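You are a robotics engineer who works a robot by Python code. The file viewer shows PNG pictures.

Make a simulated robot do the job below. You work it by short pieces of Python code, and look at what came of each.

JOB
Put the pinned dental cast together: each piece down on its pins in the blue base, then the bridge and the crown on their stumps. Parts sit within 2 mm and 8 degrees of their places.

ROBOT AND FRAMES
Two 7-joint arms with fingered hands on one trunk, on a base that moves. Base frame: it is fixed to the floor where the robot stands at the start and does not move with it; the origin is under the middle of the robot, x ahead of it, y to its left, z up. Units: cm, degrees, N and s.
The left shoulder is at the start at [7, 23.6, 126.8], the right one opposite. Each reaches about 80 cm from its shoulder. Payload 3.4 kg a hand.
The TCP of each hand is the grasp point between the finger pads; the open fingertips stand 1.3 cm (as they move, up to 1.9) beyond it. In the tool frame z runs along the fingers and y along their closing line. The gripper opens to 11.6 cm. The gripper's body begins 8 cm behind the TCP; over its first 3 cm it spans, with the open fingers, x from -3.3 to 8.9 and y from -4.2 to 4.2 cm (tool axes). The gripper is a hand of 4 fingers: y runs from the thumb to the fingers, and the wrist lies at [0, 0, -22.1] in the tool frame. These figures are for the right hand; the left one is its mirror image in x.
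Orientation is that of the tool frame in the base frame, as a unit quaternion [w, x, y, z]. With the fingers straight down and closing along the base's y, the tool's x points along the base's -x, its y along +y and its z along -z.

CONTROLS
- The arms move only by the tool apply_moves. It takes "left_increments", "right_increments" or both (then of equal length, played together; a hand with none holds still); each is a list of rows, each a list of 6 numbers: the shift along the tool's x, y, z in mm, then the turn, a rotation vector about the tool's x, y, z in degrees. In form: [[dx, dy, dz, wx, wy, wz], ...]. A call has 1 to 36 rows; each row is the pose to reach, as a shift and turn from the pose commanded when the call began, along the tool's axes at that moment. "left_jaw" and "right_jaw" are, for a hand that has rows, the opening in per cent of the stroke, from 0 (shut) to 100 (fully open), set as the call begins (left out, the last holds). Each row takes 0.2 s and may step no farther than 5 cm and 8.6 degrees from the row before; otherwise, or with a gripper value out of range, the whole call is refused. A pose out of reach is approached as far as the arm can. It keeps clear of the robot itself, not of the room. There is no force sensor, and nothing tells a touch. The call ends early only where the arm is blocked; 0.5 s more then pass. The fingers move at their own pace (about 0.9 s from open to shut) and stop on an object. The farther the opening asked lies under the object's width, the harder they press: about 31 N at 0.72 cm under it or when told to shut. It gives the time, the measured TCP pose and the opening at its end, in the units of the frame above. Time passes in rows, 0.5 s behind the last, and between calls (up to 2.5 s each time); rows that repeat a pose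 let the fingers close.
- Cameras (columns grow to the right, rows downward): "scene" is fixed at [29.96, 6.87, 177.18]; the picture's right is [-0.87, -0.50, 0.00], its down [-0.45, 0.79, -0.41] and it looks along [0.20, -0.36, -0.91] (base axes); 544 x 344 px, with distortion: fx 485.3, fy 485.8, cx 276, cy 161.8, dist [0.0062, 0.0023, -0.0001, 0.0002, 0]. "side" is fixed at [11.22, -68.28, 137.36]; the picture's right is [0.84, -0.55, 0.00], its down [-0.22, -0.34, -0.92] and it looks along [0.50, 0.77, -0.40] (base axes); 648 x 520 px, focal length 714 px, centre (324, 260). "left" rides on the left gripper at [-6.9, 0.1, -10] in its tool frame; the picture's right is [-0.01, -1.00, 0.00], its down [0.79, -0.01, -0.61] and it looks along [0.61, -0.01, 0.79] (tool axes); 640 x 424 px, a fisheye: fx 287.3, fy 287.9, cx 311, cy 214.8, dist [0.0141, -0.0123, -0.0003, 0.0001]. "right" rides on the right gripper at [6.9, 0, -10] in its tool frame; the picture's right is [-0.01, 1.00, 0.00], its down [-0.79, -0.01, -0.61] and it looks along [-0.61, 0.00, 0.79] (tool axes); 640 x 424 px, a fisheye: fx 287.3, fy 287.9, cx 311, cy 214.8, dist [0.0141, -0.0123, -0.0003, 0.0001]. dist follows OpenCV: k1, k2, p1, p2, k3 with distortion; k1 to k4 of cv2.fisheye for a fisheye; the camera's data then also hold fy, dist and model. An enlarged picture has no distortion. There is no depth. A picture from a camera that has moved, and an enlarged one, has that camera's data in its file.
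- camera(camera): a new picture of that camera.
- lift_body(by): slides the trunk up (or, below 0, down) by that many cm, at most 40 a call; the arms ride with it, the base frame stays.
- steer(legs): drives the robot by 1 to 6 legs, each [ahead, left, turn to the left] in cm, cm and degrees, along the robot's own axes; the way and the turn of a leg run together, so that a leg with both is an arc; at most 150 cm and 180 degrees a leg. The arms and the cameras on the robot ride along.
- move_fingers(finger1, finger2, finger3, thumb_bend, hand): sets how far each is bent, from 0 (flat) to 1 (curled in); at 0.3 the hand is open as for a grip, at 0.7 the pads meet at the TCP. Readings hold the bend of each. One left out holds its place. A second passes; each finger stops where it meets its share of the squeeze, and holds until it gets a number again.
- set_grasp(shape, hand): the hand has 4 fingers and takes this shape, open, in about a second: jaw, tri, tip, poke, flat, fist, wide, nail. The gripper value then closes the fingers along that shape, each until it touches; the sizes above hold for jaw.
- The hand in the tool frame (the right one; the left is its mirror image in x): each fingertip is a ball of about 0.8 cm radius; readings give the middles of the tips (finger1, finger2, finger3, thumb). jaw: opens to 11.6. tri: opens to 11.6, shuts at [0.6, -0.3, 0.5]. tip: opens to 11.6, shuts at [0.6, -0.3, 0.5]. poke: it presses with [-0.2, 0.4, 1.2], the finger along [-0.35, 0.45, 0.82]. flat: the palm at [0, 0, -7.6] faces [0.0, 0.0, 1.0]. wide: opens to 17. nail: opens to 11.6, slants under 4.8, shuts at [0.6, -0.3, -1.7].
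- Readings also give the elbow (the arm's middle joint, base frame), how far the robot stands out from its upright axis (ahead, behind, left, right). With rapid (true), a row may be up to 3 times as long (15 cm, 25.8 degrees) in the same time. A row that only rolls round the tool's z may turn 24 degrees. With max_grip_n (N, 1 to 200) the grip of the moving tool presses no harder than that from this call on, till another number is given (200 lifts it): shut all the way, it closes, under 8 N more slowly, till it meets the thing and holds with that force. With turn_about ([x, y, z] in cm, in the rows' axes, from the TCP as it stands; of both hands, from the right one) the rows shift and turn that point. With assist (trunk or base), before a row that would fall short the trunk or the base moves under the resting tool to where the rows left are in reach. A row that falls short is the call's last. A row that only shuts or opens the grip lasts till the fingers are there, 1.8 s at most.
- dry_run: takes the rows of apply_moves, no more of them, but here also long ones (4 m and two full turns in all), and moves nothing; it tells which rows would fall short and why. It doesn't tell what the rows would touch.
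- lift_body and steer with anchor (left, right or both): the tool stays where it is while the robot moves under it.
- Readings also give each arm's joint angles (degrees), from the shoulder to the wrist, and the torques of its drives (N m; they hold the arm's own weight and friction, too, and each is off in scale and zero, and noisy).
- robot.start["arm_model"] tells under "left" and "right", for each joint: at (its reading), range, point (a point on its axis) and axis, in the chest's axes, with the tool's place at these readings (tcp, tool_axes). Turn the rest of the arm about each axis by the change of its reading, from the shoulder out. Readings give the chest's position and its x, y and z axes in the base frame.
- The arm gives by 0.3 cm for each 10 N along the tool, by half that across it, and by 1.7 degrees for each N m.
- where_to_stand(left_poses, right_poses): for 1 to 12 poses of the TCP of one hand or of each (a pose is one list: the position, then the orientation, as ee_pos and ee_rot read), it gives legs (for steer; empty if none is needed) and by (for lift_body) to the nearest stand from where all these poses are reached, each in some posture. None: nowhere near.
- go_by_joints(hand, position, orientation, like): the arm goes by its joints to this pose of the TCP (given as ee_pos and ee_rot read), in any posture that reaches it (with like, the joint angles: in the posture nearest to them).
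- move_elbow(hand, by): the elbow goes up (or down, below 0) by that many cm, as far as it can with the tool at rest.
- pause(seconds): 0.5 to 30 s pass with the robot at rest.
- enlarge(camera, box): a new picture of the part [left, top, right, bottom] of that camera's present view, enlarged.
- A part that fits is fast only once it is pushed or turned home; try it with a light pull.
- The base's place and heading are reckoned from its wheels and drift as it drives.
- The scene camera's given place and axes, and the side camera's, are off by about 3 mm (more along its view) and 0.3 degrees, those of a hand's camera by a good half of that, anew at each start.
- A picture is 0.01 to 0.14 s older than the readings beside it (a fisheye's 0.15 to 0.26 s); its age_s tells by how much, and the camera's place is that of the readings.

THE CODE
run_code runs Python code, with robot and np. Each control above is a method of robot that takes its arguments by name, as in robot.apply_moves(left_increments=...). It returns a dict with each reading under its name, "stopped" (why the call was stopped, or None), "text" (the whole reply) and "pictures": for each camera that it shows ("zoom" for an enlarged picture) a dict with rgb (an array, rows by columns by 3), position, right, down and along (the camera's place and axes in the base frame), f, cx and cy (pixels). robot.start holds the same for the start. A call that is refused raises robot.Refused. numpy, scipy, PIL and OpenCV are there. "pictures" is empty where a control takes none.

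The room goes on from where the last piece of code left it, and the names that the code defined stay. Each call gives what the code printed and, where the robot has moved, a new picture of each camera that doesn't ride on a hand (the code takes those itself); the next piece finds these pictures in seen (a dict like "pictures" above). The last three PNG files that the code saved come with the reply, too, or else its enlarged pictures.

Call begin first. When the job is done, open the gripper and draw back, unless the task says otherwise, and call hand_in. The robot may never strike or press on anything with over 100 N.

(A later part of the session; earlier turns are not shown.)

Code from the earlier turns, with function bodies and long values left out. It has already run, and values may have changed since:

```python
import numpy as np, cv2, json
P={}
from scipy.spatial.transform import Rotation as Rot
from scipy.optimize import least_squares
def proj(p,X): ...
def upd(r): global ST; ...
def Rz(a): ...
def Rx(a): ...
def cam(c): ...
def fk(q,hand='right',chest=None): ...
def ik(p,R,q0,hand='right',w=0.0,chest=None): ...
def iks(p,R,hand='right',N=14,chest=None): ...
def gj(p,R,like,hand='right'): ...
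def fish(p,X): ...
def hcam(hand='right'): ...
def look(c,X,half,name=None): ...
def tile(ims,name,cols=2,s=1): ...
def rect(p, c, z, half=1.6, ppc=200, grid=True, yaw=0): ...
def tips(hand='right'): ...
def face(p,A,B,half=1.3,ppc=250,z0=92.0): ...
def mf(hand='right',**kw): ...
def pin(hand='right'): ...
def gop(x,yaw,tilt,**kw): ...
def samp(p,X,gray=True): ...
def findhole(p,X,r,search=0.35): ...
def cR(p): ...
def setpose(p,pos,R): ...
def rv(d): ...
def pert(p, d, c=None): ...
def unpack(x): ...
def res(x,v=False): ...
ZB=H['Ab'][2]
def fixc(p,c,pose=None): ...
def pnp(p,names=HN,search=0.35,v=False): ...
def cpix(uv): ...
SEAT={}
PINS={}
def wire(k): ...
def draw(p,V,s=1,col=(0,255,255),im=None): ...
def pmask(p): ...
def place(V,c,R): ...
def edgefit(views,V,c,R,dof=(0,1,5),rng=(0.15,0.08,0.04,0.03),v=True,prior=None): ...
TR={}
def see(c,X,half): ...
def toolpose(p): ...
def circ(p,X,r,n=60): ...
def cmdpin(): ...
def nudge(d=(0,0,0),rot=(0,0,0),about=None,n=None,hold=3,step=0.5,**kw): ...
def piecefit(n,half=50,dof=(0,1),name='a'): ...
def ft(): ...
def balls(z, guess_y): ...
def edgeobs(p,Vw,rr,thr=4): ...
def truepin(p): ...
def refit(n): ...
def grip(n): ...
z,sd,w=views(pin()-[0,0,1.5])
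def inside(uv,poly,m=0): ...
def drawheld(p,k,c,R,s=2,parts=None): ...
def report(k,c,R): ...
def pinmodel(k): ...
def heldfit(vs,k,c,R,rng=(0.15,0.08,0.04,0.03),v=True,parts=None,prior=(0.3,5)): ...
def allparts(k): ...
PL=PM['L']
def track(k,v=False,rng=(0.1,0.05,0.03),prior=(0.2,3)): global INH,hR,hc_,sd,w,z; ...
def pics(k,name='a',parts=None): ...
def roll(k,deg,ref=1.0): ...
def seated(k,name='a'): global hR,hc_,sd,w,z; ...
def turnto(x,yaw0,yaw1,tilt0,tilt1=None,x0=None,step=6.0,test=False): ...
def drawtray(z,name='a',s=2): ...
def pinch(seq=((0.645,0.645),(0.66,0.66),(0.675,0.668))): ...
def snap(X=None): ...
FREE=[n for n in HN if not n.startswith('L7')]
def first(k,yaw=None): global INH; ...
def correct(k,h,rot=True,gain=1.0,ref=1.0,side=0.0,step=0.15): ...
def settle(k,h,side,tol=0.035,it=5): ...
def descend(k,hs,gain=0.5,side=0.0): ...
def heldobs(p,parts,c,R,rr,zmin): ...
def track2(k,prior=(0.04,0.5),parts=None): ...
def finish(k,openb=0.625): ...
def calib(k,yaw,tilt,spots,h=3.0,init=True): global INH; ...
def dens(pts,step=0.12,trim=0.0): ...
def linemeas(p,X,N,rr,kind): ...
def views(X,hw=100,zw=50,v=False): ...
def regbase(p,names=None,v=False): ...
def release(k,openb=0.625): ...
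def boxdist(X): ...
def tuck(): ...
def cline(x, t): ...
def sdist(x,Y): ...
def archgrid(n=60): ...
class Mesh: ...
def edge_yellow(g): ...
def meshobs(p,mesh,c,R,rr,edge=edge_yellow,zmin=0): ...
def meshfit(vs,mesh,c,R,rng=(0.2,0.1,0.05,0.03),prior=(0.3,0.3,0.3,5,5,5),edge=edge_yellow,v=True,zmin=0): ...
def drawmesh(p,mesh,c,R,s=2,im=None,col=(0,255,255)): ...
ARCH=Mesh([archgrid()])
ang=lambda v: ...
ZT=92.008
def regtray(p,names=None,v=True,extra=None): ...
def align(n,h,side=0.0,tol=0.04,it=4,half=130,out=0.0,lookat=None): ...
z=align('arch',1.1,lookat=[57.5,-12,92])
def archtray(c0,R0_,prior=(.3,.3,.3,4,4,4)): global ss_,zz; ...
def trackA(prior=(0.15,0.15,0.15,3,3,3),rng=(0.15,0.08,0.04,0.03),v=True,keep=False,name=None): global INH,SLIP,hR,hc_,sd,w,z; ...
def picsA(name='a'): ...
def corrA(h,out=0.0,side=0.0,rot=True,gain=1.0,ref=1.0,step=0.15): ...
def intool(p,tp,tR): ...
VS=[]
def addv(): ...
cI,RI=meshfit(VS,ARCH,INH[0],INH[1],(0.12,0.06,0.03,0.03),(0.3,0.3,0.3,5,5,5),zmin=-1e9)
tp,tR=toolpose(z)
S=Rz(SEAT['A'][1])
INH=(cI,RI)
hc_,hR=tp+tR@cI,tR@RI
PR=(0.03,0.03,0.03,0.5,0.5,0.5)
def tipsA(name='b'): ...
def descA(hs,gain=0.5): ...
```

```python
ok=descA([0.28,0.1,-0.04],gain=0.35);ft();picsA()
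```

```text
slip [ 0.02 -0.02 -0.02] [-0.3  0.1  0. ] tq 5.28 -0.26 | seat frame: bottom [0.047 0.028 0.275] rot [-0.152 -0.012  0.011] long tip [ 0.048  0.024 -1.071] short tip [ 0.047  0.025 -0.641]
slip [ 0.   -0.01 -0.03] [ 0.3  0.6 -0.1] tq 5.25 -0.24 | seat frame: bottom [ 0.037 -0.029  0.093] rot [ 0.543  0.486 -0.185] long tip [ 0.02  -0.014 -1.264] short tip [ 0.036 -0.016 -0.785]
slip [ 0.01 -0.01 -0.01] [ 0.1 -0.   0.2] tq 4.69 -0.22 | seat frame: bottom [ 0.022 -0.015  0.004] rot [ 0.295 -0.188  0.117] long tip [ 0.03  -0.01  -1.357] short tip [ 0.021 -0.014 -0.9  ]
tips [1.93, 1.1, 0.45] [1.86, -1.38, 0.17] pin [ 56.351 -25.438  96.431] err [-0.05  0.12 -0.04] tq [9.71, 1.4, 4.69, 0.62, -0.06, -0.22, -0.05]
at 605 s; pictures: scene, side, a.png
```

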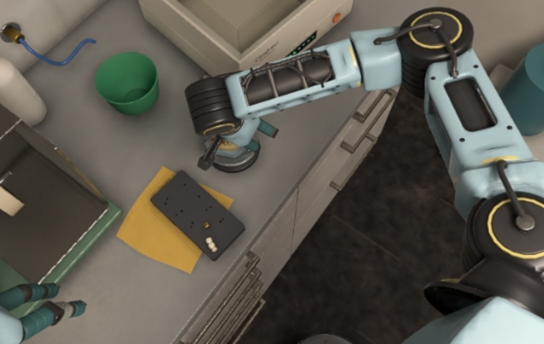

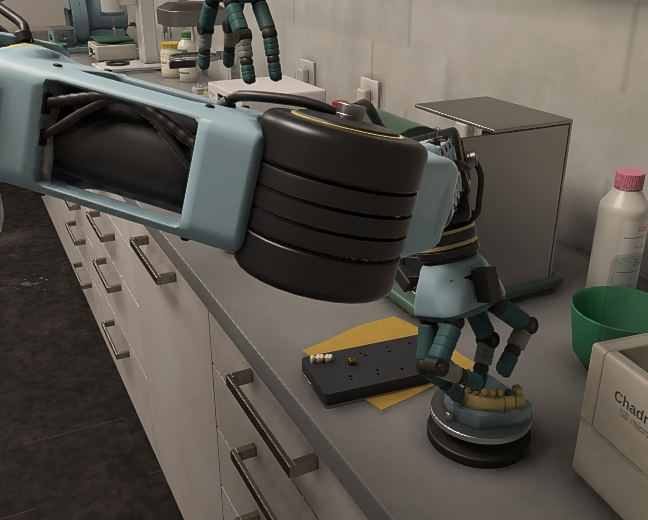

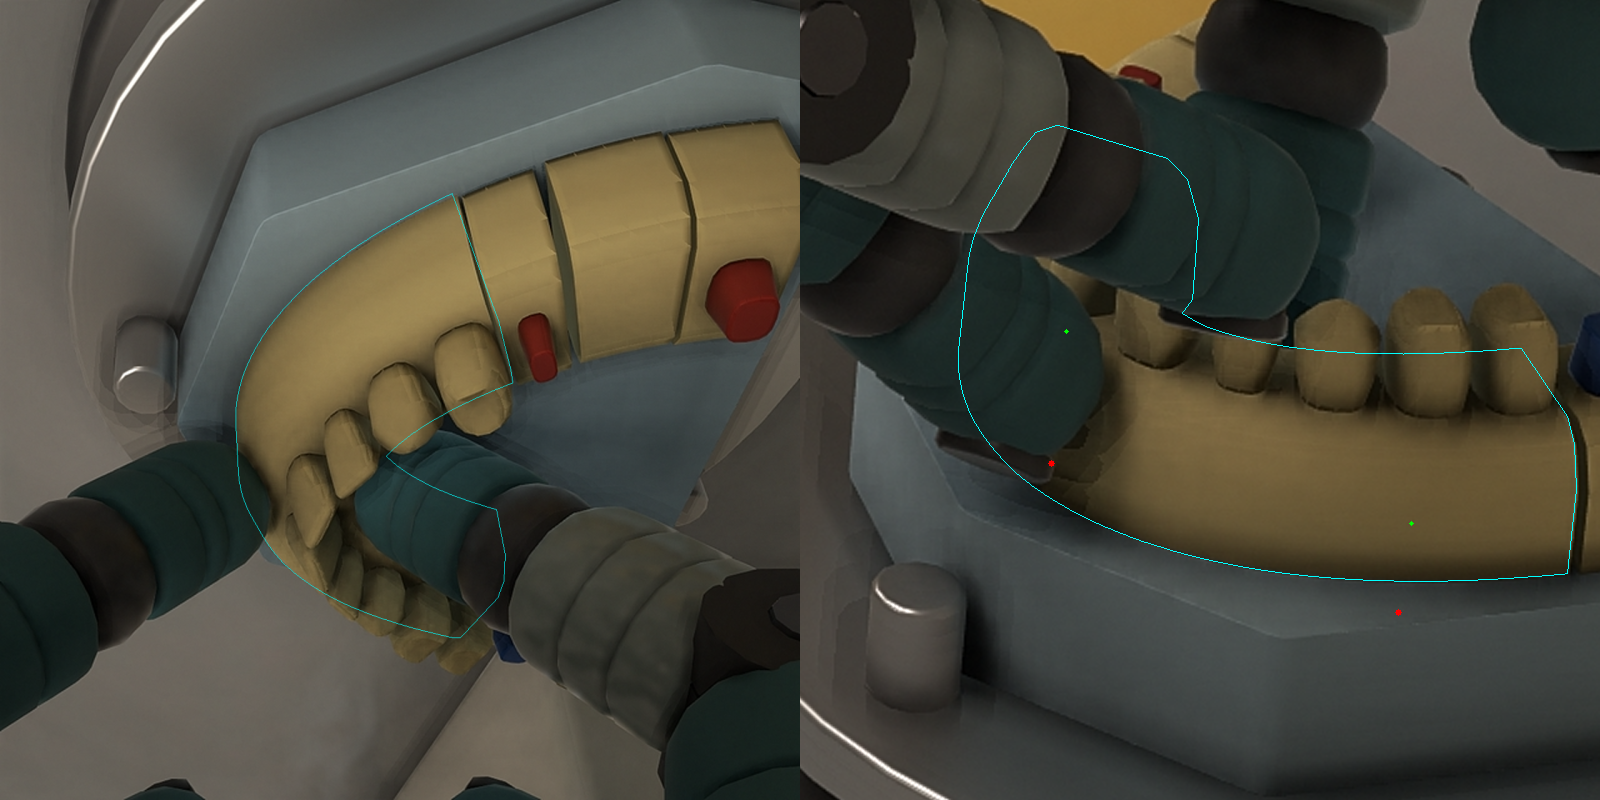

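```python
nudge((0,0,0.03));mf(finger1=0.625,thumb_bend=0.615);upd(robot.pause(seconds=0.5));ft()
nudge((0,0,3.0),step=0.3);upd(robot.pause(seconds=0.8))
FREE.clear()
cs,a=SEAT['A'];X=cs+[1.2,0,0.6]
w,det=regbase(see('right',np.array([58.0,-25.5,ZB]),110),v=True);z=setpose(see('right',X,80),w['position'],cR(w));sd=see('side',X+[0.8,0,0],54)
hc_,hR=meshfit([z,sd],ARCH,cs,Rz(a),(0.12,0.06,0.03),(0.2,0.2,0.2,3,3,3));report('A',hc_,hR)
tile([z,sd],'a',s=1.3)
```

```text
{'finger1': 0.625, 'thumb_bend': 0.615} w 2.53 [[1.89, 1.98, 0.53], [-1.9, 2.03, -1.69], [-1.96, -1.86, -1.79], [1.89, -2.12, 0.4]] [0.62, 0.67, 0.67, 0.6]
tips [1.89, 1.98, 0.53] [1.89, -2.12, 0.4] pin [ 56.341 -25.448  96.391] err [-0.06  0.11 -0.11] tq [10.37, 1.5, 5.2, 0.49, -0.2, -0.2, -0.04]
regbase holes 0 line 0 edge 146 [-0.003  0.095  0.093  0.076  0.027  0.09 ]
meshfit [(113, 0.001, 0.003), (76, 0.0, 0.003)]
seat frame: bottom [ 0.016 -0.034  0.002] rot [ 0.018  0.037 -0.503] long tip [ 0.001 -0.026 -1.348] short tip [ 0.033 -0.021 -0.906]
at 611 s; pictures: scene, side, a.png
```

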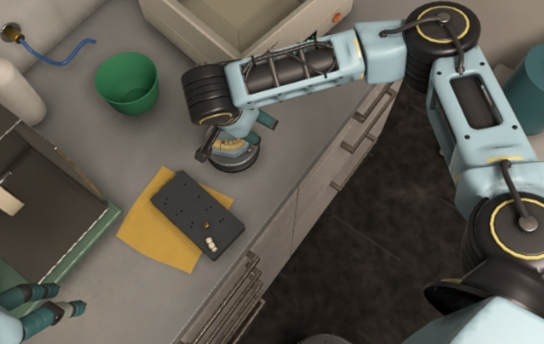

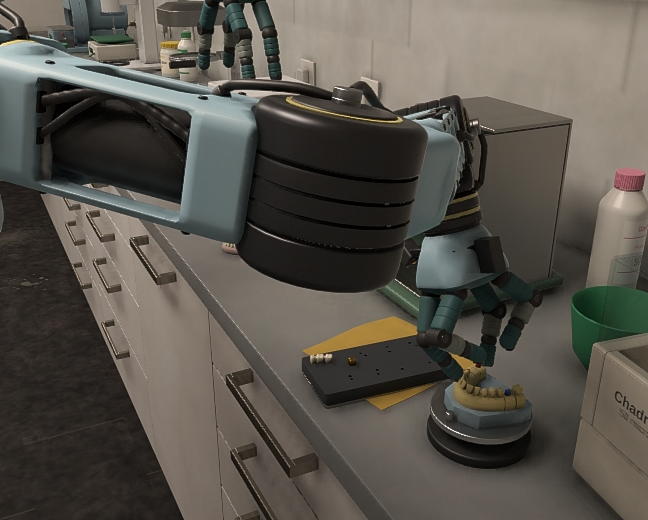

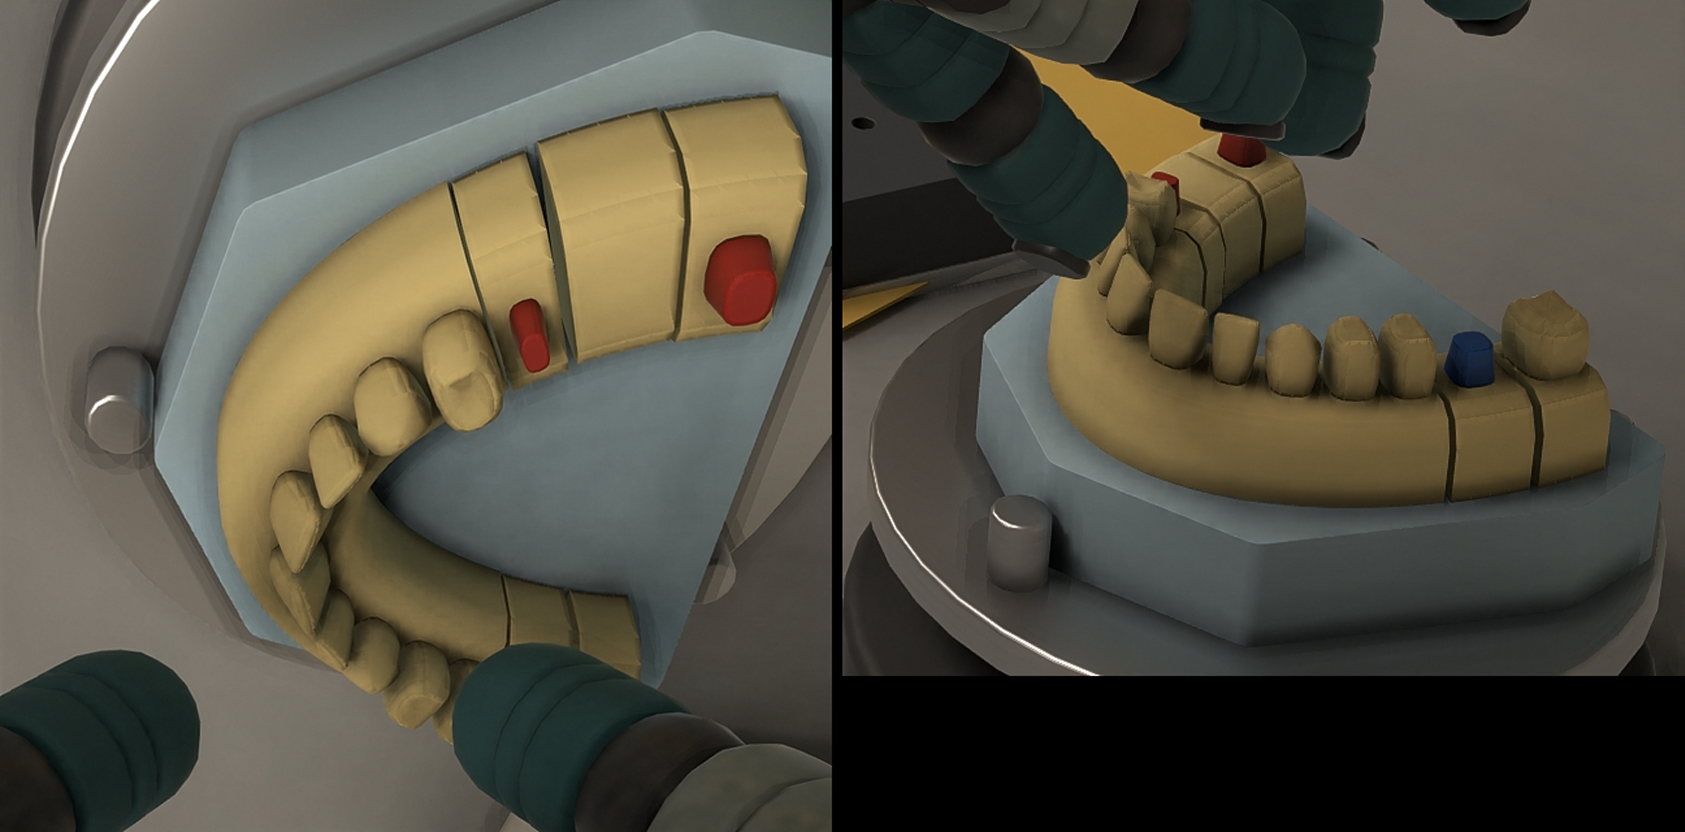

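```python
for k in TR: print(k,TR[k], SEAT.get(k if k!='arch' else 'A'))
P['st0']=z;P['st_sd0']=sd
gop([58.0,-25.0,102.5],-90,10,step=1.0,hold=3);upd(robot.pause(seconds=1))
def basepic(X,half,hw=110):
    w,det=regbase(see('right',np.array([58.0,-25.5,ZB]),hw),v=True);return setpose(see('right',X,half),w['position'],cR(w))
P['st1']=basepic(np.array([59.3,-23,96.7]),54)
turnto([60.0,-25.0,101.5],-90,0,10,0);upd(robot.pause(seconds=1))
P['st2']=basepic(np.array([59.3,-23,96.7]),54);P['st2r']=basepic(np.array([59.1,-28.1,96.7]),54)
P['st_sd']=see('side',np.array([59.3,-25.5,96.5]),54)
tile([P['st1'],P['st2'],P['st2r'],P['st_sd']],'a')
```

```text
redbig (array([62.704, -9.512, 92.054]), np.float64(106.13315541051753)) None
blue (array([59.356, -8.735, 92.04 ]), np.float64(-112.19012756501459)) None
redsm (array([ 51.81 , -11.458,  92.028]), np.float64(71.34168659812616)) None
blank (array([56.018, -8.023, 92.054]), np.float64(-71.84375716188924)) None
tooth (array([ 55.14 , -12.166,  92.051]), np.float64(60.80207735678624)) None
arch (array([ 59.195, -14.617,  92.008]), np.float64(-109.66553195320269)) (array([ 56.218, -25.405,  95.226]), np.float64(177.83219583736548))
right at [ 58.19 -26.67 103.2 ] err [ 0.205  0.092 -0.017] [ 0.426 -0.007 -0.081] q [77.8, 59.4, -82.1, 94.3, 75.5, -93.3, 34.6]
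regbase holes 0 line 0 edge 143 [-0.133  0.057  0.023 -0.124  0.034  0.017]
at [ 60.119 -24.874 101.564] [76.5, 53.5, -80.6, 80.6, 82.3, -87.1, -63.4] [33.05, -35.96, 125.95]
regbase holes 0 line 0 edge 177 [-0.09   0.03  -0.037  0.023 -0.122  0.049]
regbase holes 0 line 0 edge 177 [-0.09   0.03  -0.037  0.029 -0.122  0.049]
at 618 s; pictures: scene, side, a.png
```

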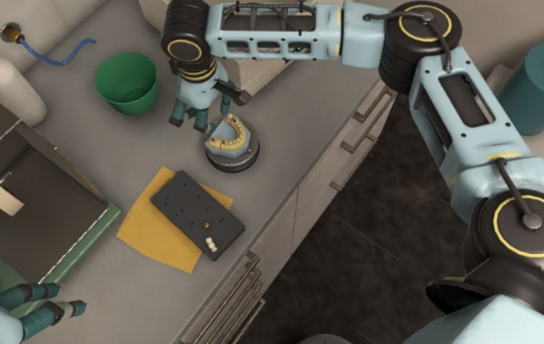

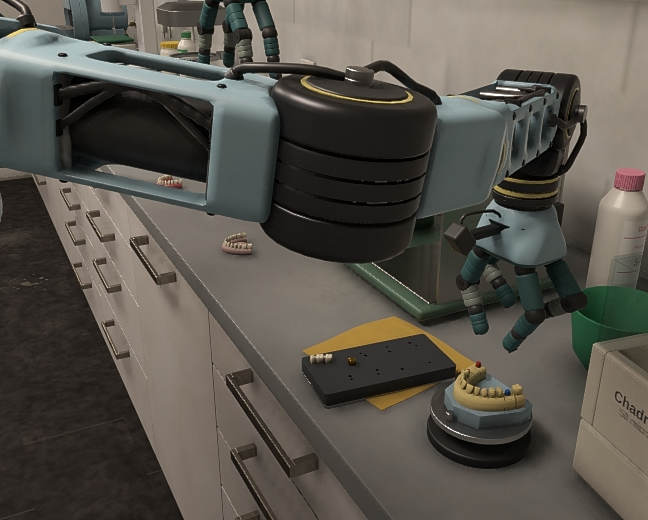

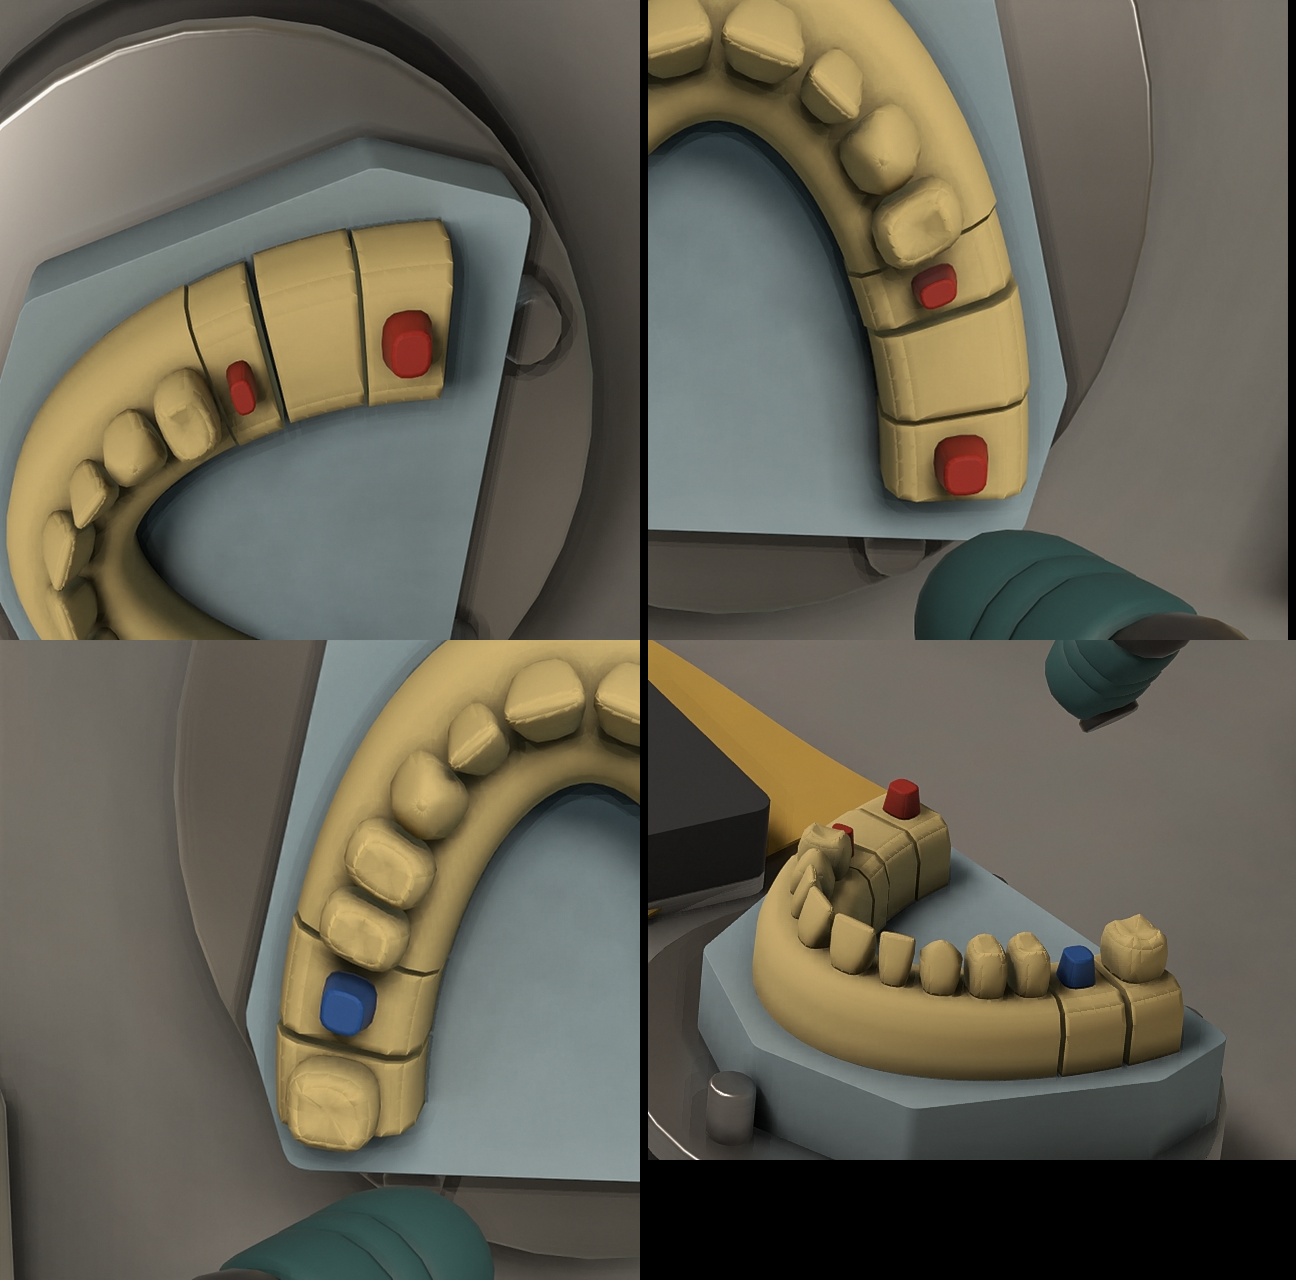

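```python
def sring(a,b,n=4,m=48):
    t=np.arange(m)*2*np.pi/m;c,s=np.cos(t),np.sin(t);r=(np.abs(c)**n+np.abs(s)**n)**(-1/n);return np.c_[a*r*c,b*r*s]
def loft(levels,n=4,m=48): return np.array([np.c_[sring(a,b,n,m),np.full(m,h)] for a,b,h in levels])
DIRS=np.c_[np.cos(np.arange(48)*np.pi/24),np.sin(np.arange(48)*np.pi/24)]
def blob(p,X,score,thr,rad=0.7,S=4):
    u=proj(p,X);ppc=p['f']/((X-p['position'])@p['along']);r=int(rad*ppc)+2;x0,y0=int(u[0])-r,int(u[1])-r
    im=cv2.copyMakeBorder(p['rgb'],200,200,200,200,cv2.BORDER_CONSTANT)[y0+200:y0+200+2*r,x0+200:x0+200+2*r].astype(np.float32)
    im=cv2.resize(cv2.GaussianBlur(im,(0,0),0.5),None,fx=S,fy=S,interpolation=cv2.INTER_CUBIC)
    M=(score(im)>thr).astype(np.uint8);M=cv2.morphologyEx(M,cv2.MORPH_OPEN,np.ones((5,5),np.uint8))
    cn,_=cv2.findContours(M,cv2.RETR_EXTERNAL,cv2.CHAIN_APPROX_NONE)
    c=max(cn,key=lambda c:cv2.contourArea(c)*(1 if cv2.pointPolygonTest(c,(r*S,r*S),True)>-0.2*ppc*S else 0.01))[:,0]
    return (c+0.5)/S-0.5+[x0,y0],ppc
redsc=lambda im:(im[...,0]-1.75*im[...,1])
bluesc=lambda im:(im[...,2]-im[...,0])
STUMP={}
ims=[]
for k,sc_,vs,a0,b0 in(('L5',redsc,['st0','st1','st2'],0.2,0.12),('L7',redsc,['st0','st1','st2','st_sd'],0.28,0.28),('R6',bluesc,['st2r','st_sd','st_sd0'],0.28,0.25)):
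    cs,a=SEAT[k];ob=[]
    for n in vs:
        C,ppc=blob(P[n],cs+[0,0,1.55],sc_,0);ob.append((P[n],(C@DIRS.T).max(0),ppc,C))
    def mod(q): return place(loft([(q[3],q[4],1.31),(q[5],q[6],q[7]-0.04),(q[5]-0.03,q[6]-0.03,q[7])],q[8]).reshape(-1,3),[q[0],q[1],ZB],Rz(q[2]))
    def f(q):
        X=mod(q);return np.concatenate([((proj(p,X)@DIRS.T).max(0)-s)/ppc/0.01 for p,s,ppc,C in ob]+[[(q[8]-4)/0.5,(q[2]-a)/3]])
    s=least_squares(f,[cs[0],cs[1],a,a0,b0,a0*.75,b0*.75,1.83,4],loss='soft_l1');q=s.x;STUMP[k]=q
    print(k,q,'offset',Rz(a).T@np.r_[q[:2]-cs[:2],0],'res',np.abs(s.fun).mean()*0.01)
    for p,s_,ppc,C in ob:
        u=proj(p,cs+[0,0,1.55]);M=np.array([[3,0,150-3*u[0]],[0,3,150-3*u[1]]]);im=cv2.warpAffine(p['rgb'],M,(300,300),flags=cv2.INTER_CUBIC)
        U=proj(p,mod(q))@M[:,:2].T+M[:,2];cv2.polylines(im,[cv2.convexHull((U*16).astype(np.int32))],True,(0,255,255),1,cv2.LINE_AA,4);ims.append(im)
tile(ims,'a',5)
d=STUMP['L7'][:2]-STUMP['L5'][:2];print(np.linalg.norm(d),np.degrees(np.arctan2(d[1],d[0])))
```

```text
L5 [ 58.467 -23.164 110.713   0.223   0.147   0.186   0.121   1.848   3.194] offset [-0.017  0.013  0.   ] res 0.002788812475834405
L7 [ 60.354 -22.74   95.212   0.295   0.281   0.244   0.228   1.821   3.005] offset [-0.01  -0.016  0.   ] res 0.0035524695153856672
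code91:2: RuntimeWarning: divide by zero encountered in power
  t=np.arange(m)*2*np.pi/m;c,s=np.cos(t),np.sin(t);r=(np.abs(c)**n+np.abs(s)**n)**(-1/n);return np.c_[a*r*c,b*r*s]
code91:2: RuntimeWarning: invalid value encountered in multiply
  t=np.arange(m)*2*np.pi/m;c,s=np.cos(t),np.sin(t);r=(np.abs(c)**n+np.abs(s)**n)**(-1/n);return np.c_[a*r*c,b*r*s]
code21:7: RuntimeWarning: invalid value encountered in matmul
  def place(V,c,R): return V@R.T+c
R6 [ 59.051 -28.068 -95.398   0.332   0.249   0.422   0.057   2.216   9.602] offset [-0.067 -0.056  0.   ] res 0.08750694933159257
1.933615597627066 12.64795361630817
at 618 s; pictures: a.png
```

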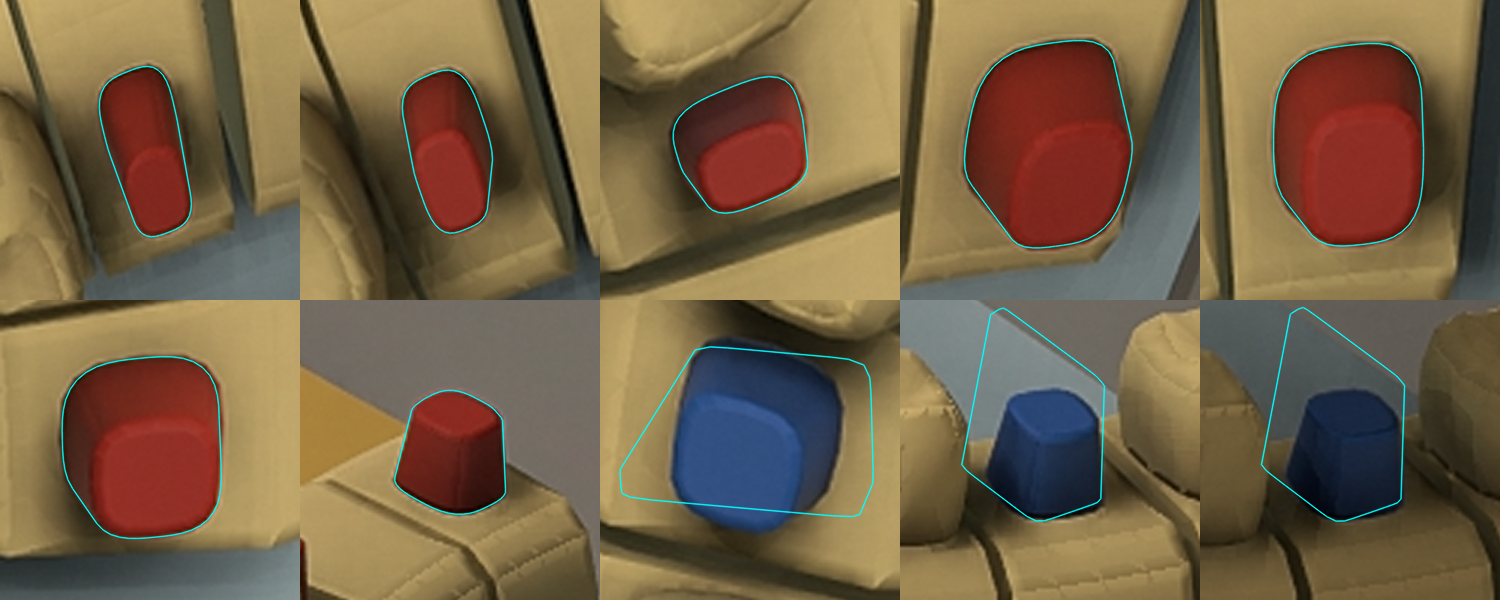

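```python
bluesc=lambda im:(im[...,2]-0.75*im[...,0]-0.6*im[...,1]-2)
k='R6';cs,a=SEAT[k];ob=[]
for n in ['st2r','st_sd','st_sd0']:
    C,ppc=blob(P[n],cs+[0,0,1.55],bluesc,0);ob.append((P[n],(C@DIRS.T).max(0),ppc,C))
def f(q):
    X=mod(q);return np.concatenate([((proj(p,X)@DIRS.T).max(0)-s)/ppc/0.01 for p,s,ppc,C in ob]+[[(q[8]-3.1)/0.2,(q[2]-a)/3]])
s=least_squares(f,[cs[0],cs[1],a,.29,.27,.24,.22,1.83,3.1],loss='soft_l1');q=s.x;STUMP[k]=q
print(k,q,'offset',Rz(a).T@np.r_[q[:2]-cs[:2],0],'res',np.abs(s.fun).mean()*0.01)
CR=np.array([53.52,-9.14,ZT]);BR=np.array([50.75,-6.55,ZT]);M_=(CR+BR)/2
def traypic(tag,hw=120):
    upd(robot.pause(seconds=0.9))
    w=regtray(see('right',np.array([54.5,-9.5,ZT]),hw))
    P['br_'+tag]=setpose(see('right',BR+[0,0,.4],54),w['position'],cR(w));P['cr_'+tag]=setpose(see('right',CR+[0,0,.4],54),w['position'],cR(w))
gop([58,-16,102],0,0,step=1.5)
gop([55.5,-7.5,95.5],0,0,step=1.0,hold=3);traypic('top')
gop([54.5,-8,95.5],0,30,step=1.0,hold=3);traypic('xm')
def crop(p,X,half,out=500):
    u=proj(p,X);ppc=p['f']/((X-p['position'])@p['along']);s=out/(2*half*ppc);M=np.array([[s,0,out/2-s*u[0]],[0,s,out/2-s*u[1]]]);return cv2.warpAffine(p['rgb'],M,(out,out),flags=cv2.INTER_CUBIC),M
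tile([crop(P[n+t],X+[0,0,.4],h,700)[0] for n,X,h in(('br_',BR,1.8),('cr_',CR,1.0)) for t in('top','xm')],'a')
```

```text
R6 [  59.057  -28.151 -109.756    0.272    0.27     0.223    0.232    1.827    3.042] offset [ 0.01  -0.024  0.   ] res 0.005099114731720609
right at [ 59.98 -15.92 102.38] err [ 0.12   0.095 -0.02 ] [-0.115  0.115  0.115] q [78.4, 48.0, -82.9, 90.4, 82.1, -88.5, -48.0]
right at [57.47 -7.23 95.94] err [0.11  0.285 0.04 ] [0.    0.115 0.115] q [72.7, 37.8, -87.4, 91.7, 75.9, -82.4, -35.5]
regtray 10 0.053 [-0.076 -0.016 -0.042  0.017  0.048 -0.054]
right at [55.99 -7.89 96.71] err [ 0.079  0.125 -0.066] [-0.081 -0.018 -0.14 ] q [67.7, 51.6, -92.8, 121.3, 37.2, -72.7, -10.7]
regtray 10 0.048 [-0.077  0.072 -0.004 -0.005 -0.006 -0.019]
at 627 s; pictures: scene, side, a.png
```

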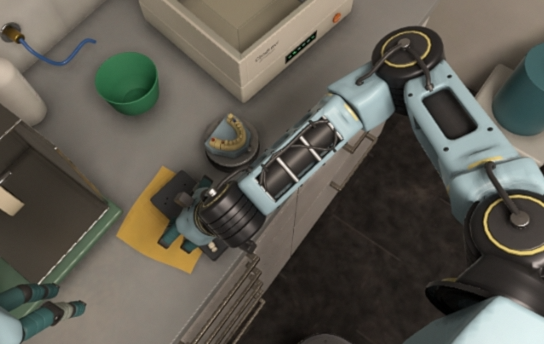

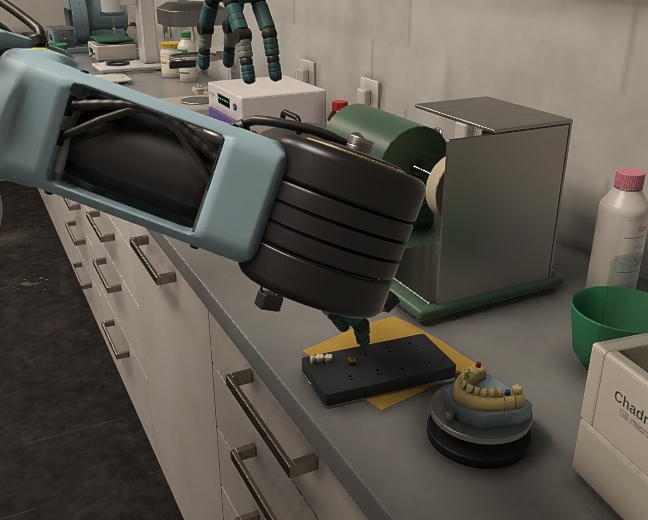

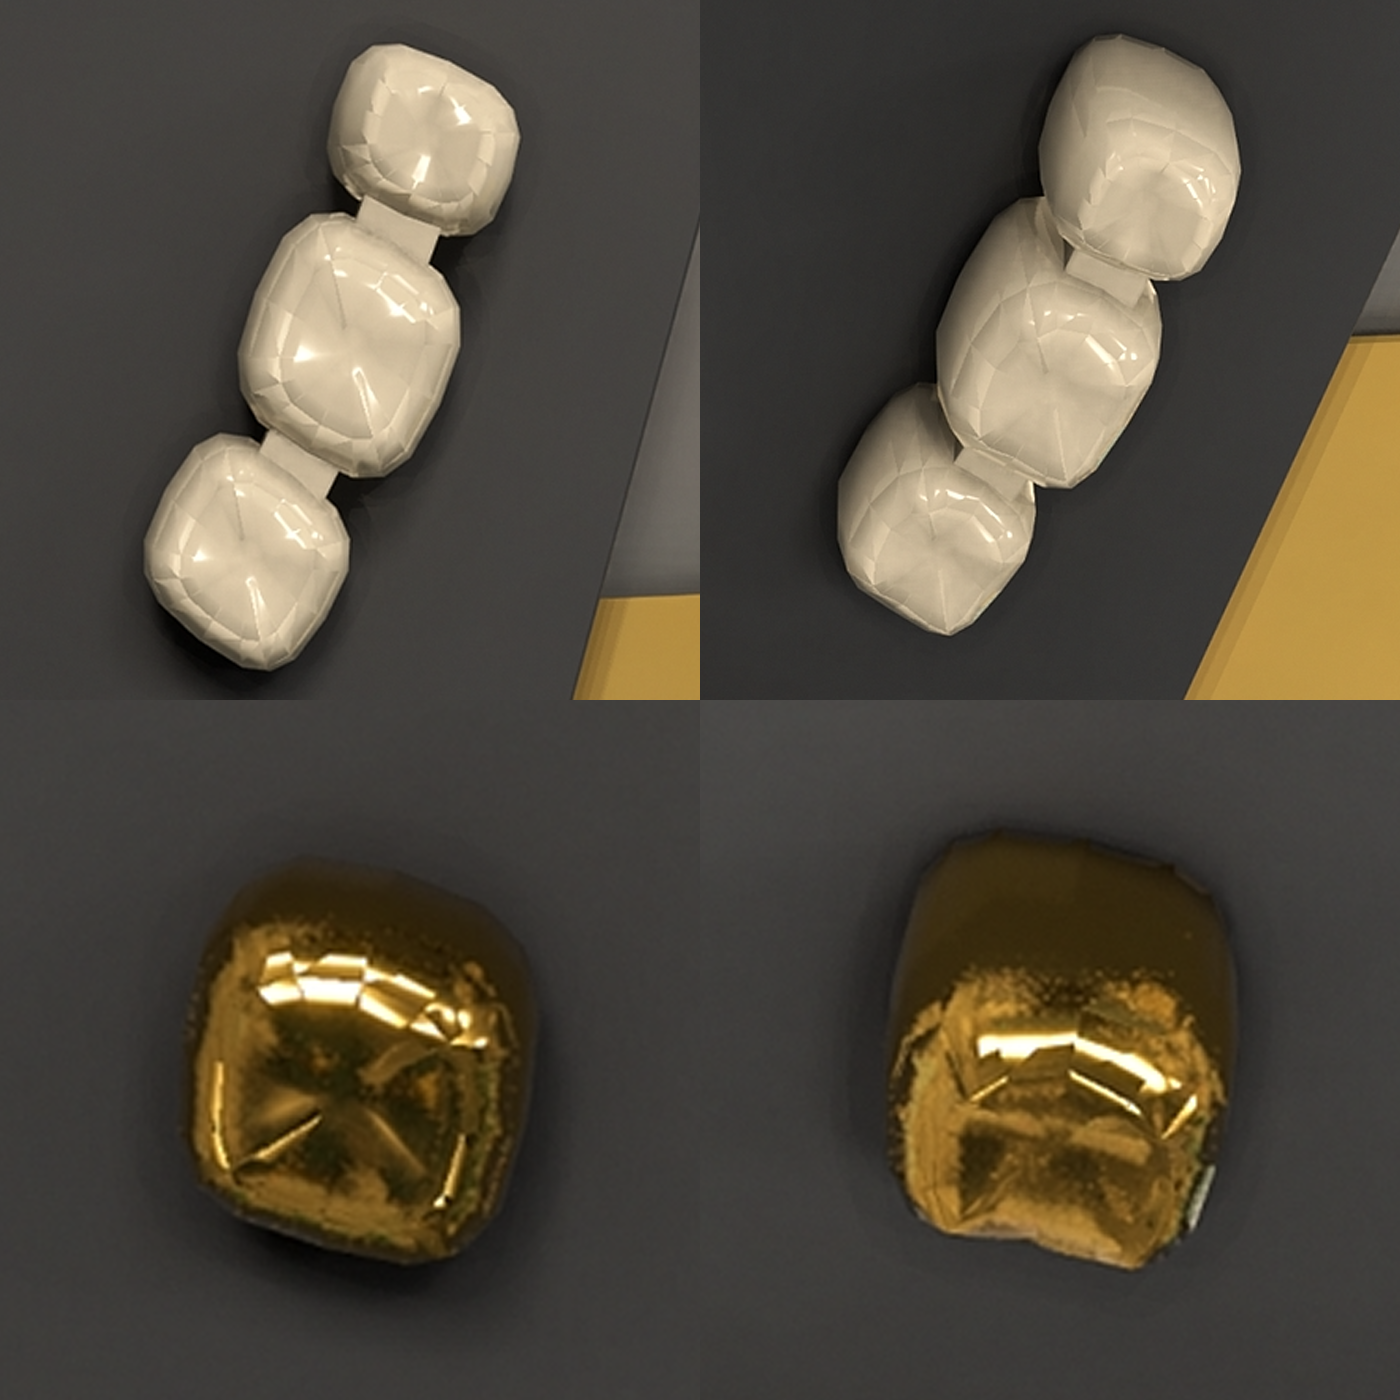

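```python
gop([58.4,-9.2,94.6],0,0,step=1.0,hold=3);traypic('top2')
turnto([52.5,-9.5,95.5],0,-100,0,35);traypic('yp')
turnto([51.0,-9.0,95.5],-100,-190,35,20);traypic('xp')
P['br_sd']=see('side',BR+[0,0,.4],54);P['cr_sd']=see('side',CR+[0,0,.4],54)
tile([crop(P[n+t],X+[0,0,.4],h,450)[0] for n,X,h in(('br_',BR,1.8),('cr_',CR,1.0)) for t in('top2','yp','xp','sd')],'a',4)
```

```text
right at [60.2  -9.06 95.05] err [-0.06   0.155  0.05 ] [ 0.229  0.    -0.115] q [73.2, 36.1, -88.0, 83.2, 77.5, -80.4, -42.0]
regtray 10 0.057 [ 0.011  0.064 -0.075  0.004  0.051  0.109]
at [52.585 -9.321 95.552] [77.9, 23.6, -100.4, 88.9, 71.4, -109.2, 77.5] [40.34, -23.98, 123.73]
regtray 8 0.059 [-0.098  0.069 -0.023 -0.065 -0.011  0.053]
at [51.054 -8.954 95.338] [74.0, 42.4, -91.0, 93.8, 94.9, -88.6, 150.8] [36.09, -31.5, 123.55]
regtray 5 0.078 [-0.047  0.099  0.117  0.087  0.108  0.026]
at 639 s; pictures: scene, side, a.png
```

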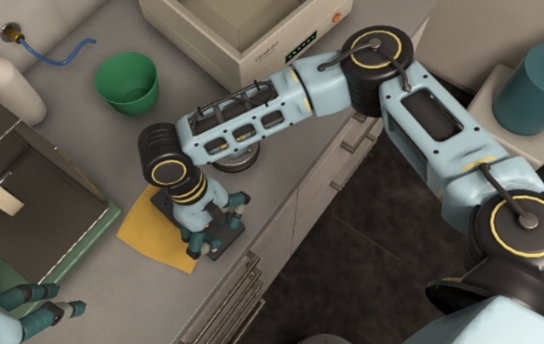

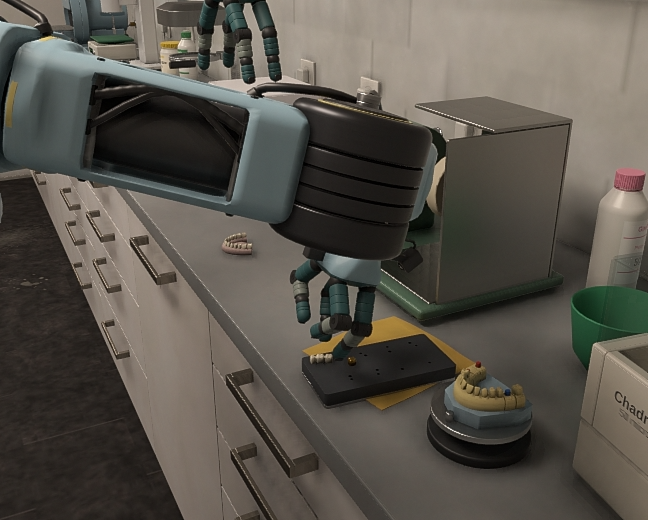

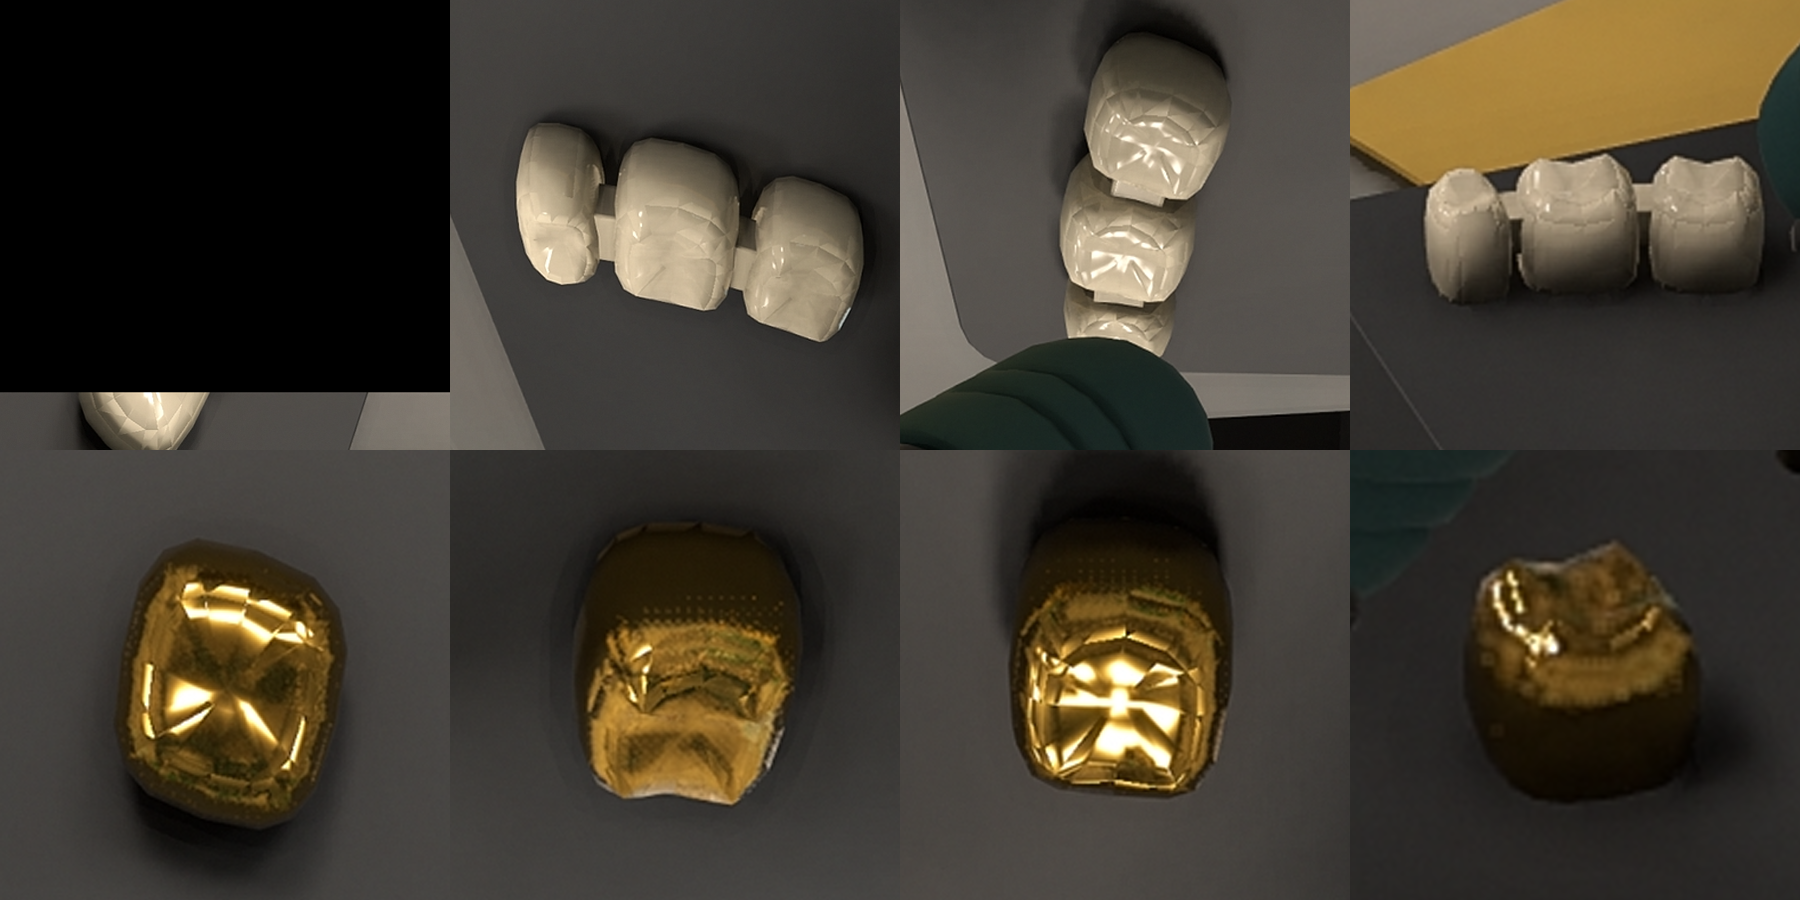

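```python
from scipy.spatial import ConvexHull
def sdist(U,C):
    E=ConvexHull(U).equations;return (C@E[:,:2].T+E[:,2]).max(1)
HL=np.array([0,0.15,0.33,0.52,0.68,0.80])
def unit(a,b,prof,htop,n=3.2,cusp=0.08,m=32,kind='molar'):
    pts=[np.c_[sring(a*s,b*s,n,m),np.full(m,h*htop/0.8)] for s,h in zip(prof,HL)]
    r=sring(a*prof[-1]*0.92,b*prof[-1]*0.92,n,8)
    cu=r[1::2] if kind=='molar' else r[[0,4]]
    return np.r_[np.concatenate(pts),np.c_[cu,np.full(len(cu),htop+cusp)]]
goldsc=lambda im:(im[...,0]-im[...,2])/(im.sum(-1)+20)-0.13
ob=[]
for t in('top','top2','xm','yp','xp','sd'):
    C,ppc=blob(P['cr_'+t],CR+[0,0,.4],goldsc,0,rad=1.0);C=C[ConvexHull(C).vertices];C=np.concatenate([np.linspace(C[i],C[(i+1)%len(C)],max(2,int(np.linalg.norm(C[i]-C[(i+1)%len(C)]))),endpoint=False) for i in range(len(C))]);ob.append((P['cr_'+t],C[::2],ppc))
def crmod(q): return unit(q[3],q[4],[q[5],q[6],1,q[7],q[8],q[9]],q[10],q[11],q[12])
def f(q):
    X=place(crmod(q),[q[0],q[1],ZT],Rz(q[2]));return np.concatenate([sdist(proj(p,X),C)/ppc/0.01 for p,C,ppc in ob]+[(q-q0)/np.r_[1,1,20,1,1,.1,.1,.1,.1,.1,.1,.5,.05]])
q0=np.r_[CR[:2],-12,0.5,0.5,0.8,0.93,0.98,0.88,0.7,0.8,3.2,0.08]
s=least_squares(f,q0,loss='soft_l1',x_scale=np.r_[.1,.1,5,[.1]*8,1,.1]);qc=s.x;print(qc,np.abs(s.fun).mean()*.01)
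ims=[]
for p,C,ppc in ob:
    im,M=crop(p,CR+[0,0,.4],0.9,450);U=proj(p,place(crmod(qc),[qc[0],qc[1],ZT],Rz(qc[2])))@M[:,:2].T+M[:,2]
    im=np.clip(im*1.6,0,255).astype(np.uint8)
    cv2.polylines(im,[cv2.convexHull((U*16).astype(np.int32))],True,(0,255,255),1,cv2.LINE_AA,4);ims.append(im)
tile(ims,'a',3)
tile([np.clip(1.5*rect(P['cr_top2'],qc[:2],ZT+0.4,0.8,400,yaw=qc[2]),0,255).astype(np.uint8),rect(P['br_top'],BR,ZT+0.4,1.6,200,yaw=-26)],'b')
```

```text
[ 53.567  -9.123 -15.688   0.471   0.477   0.9     0.972   1.006   0.939   0.759   0.774   3.274   0.092] 0.006086421204411455
at 639 s; pictures: a.png, b.png
```

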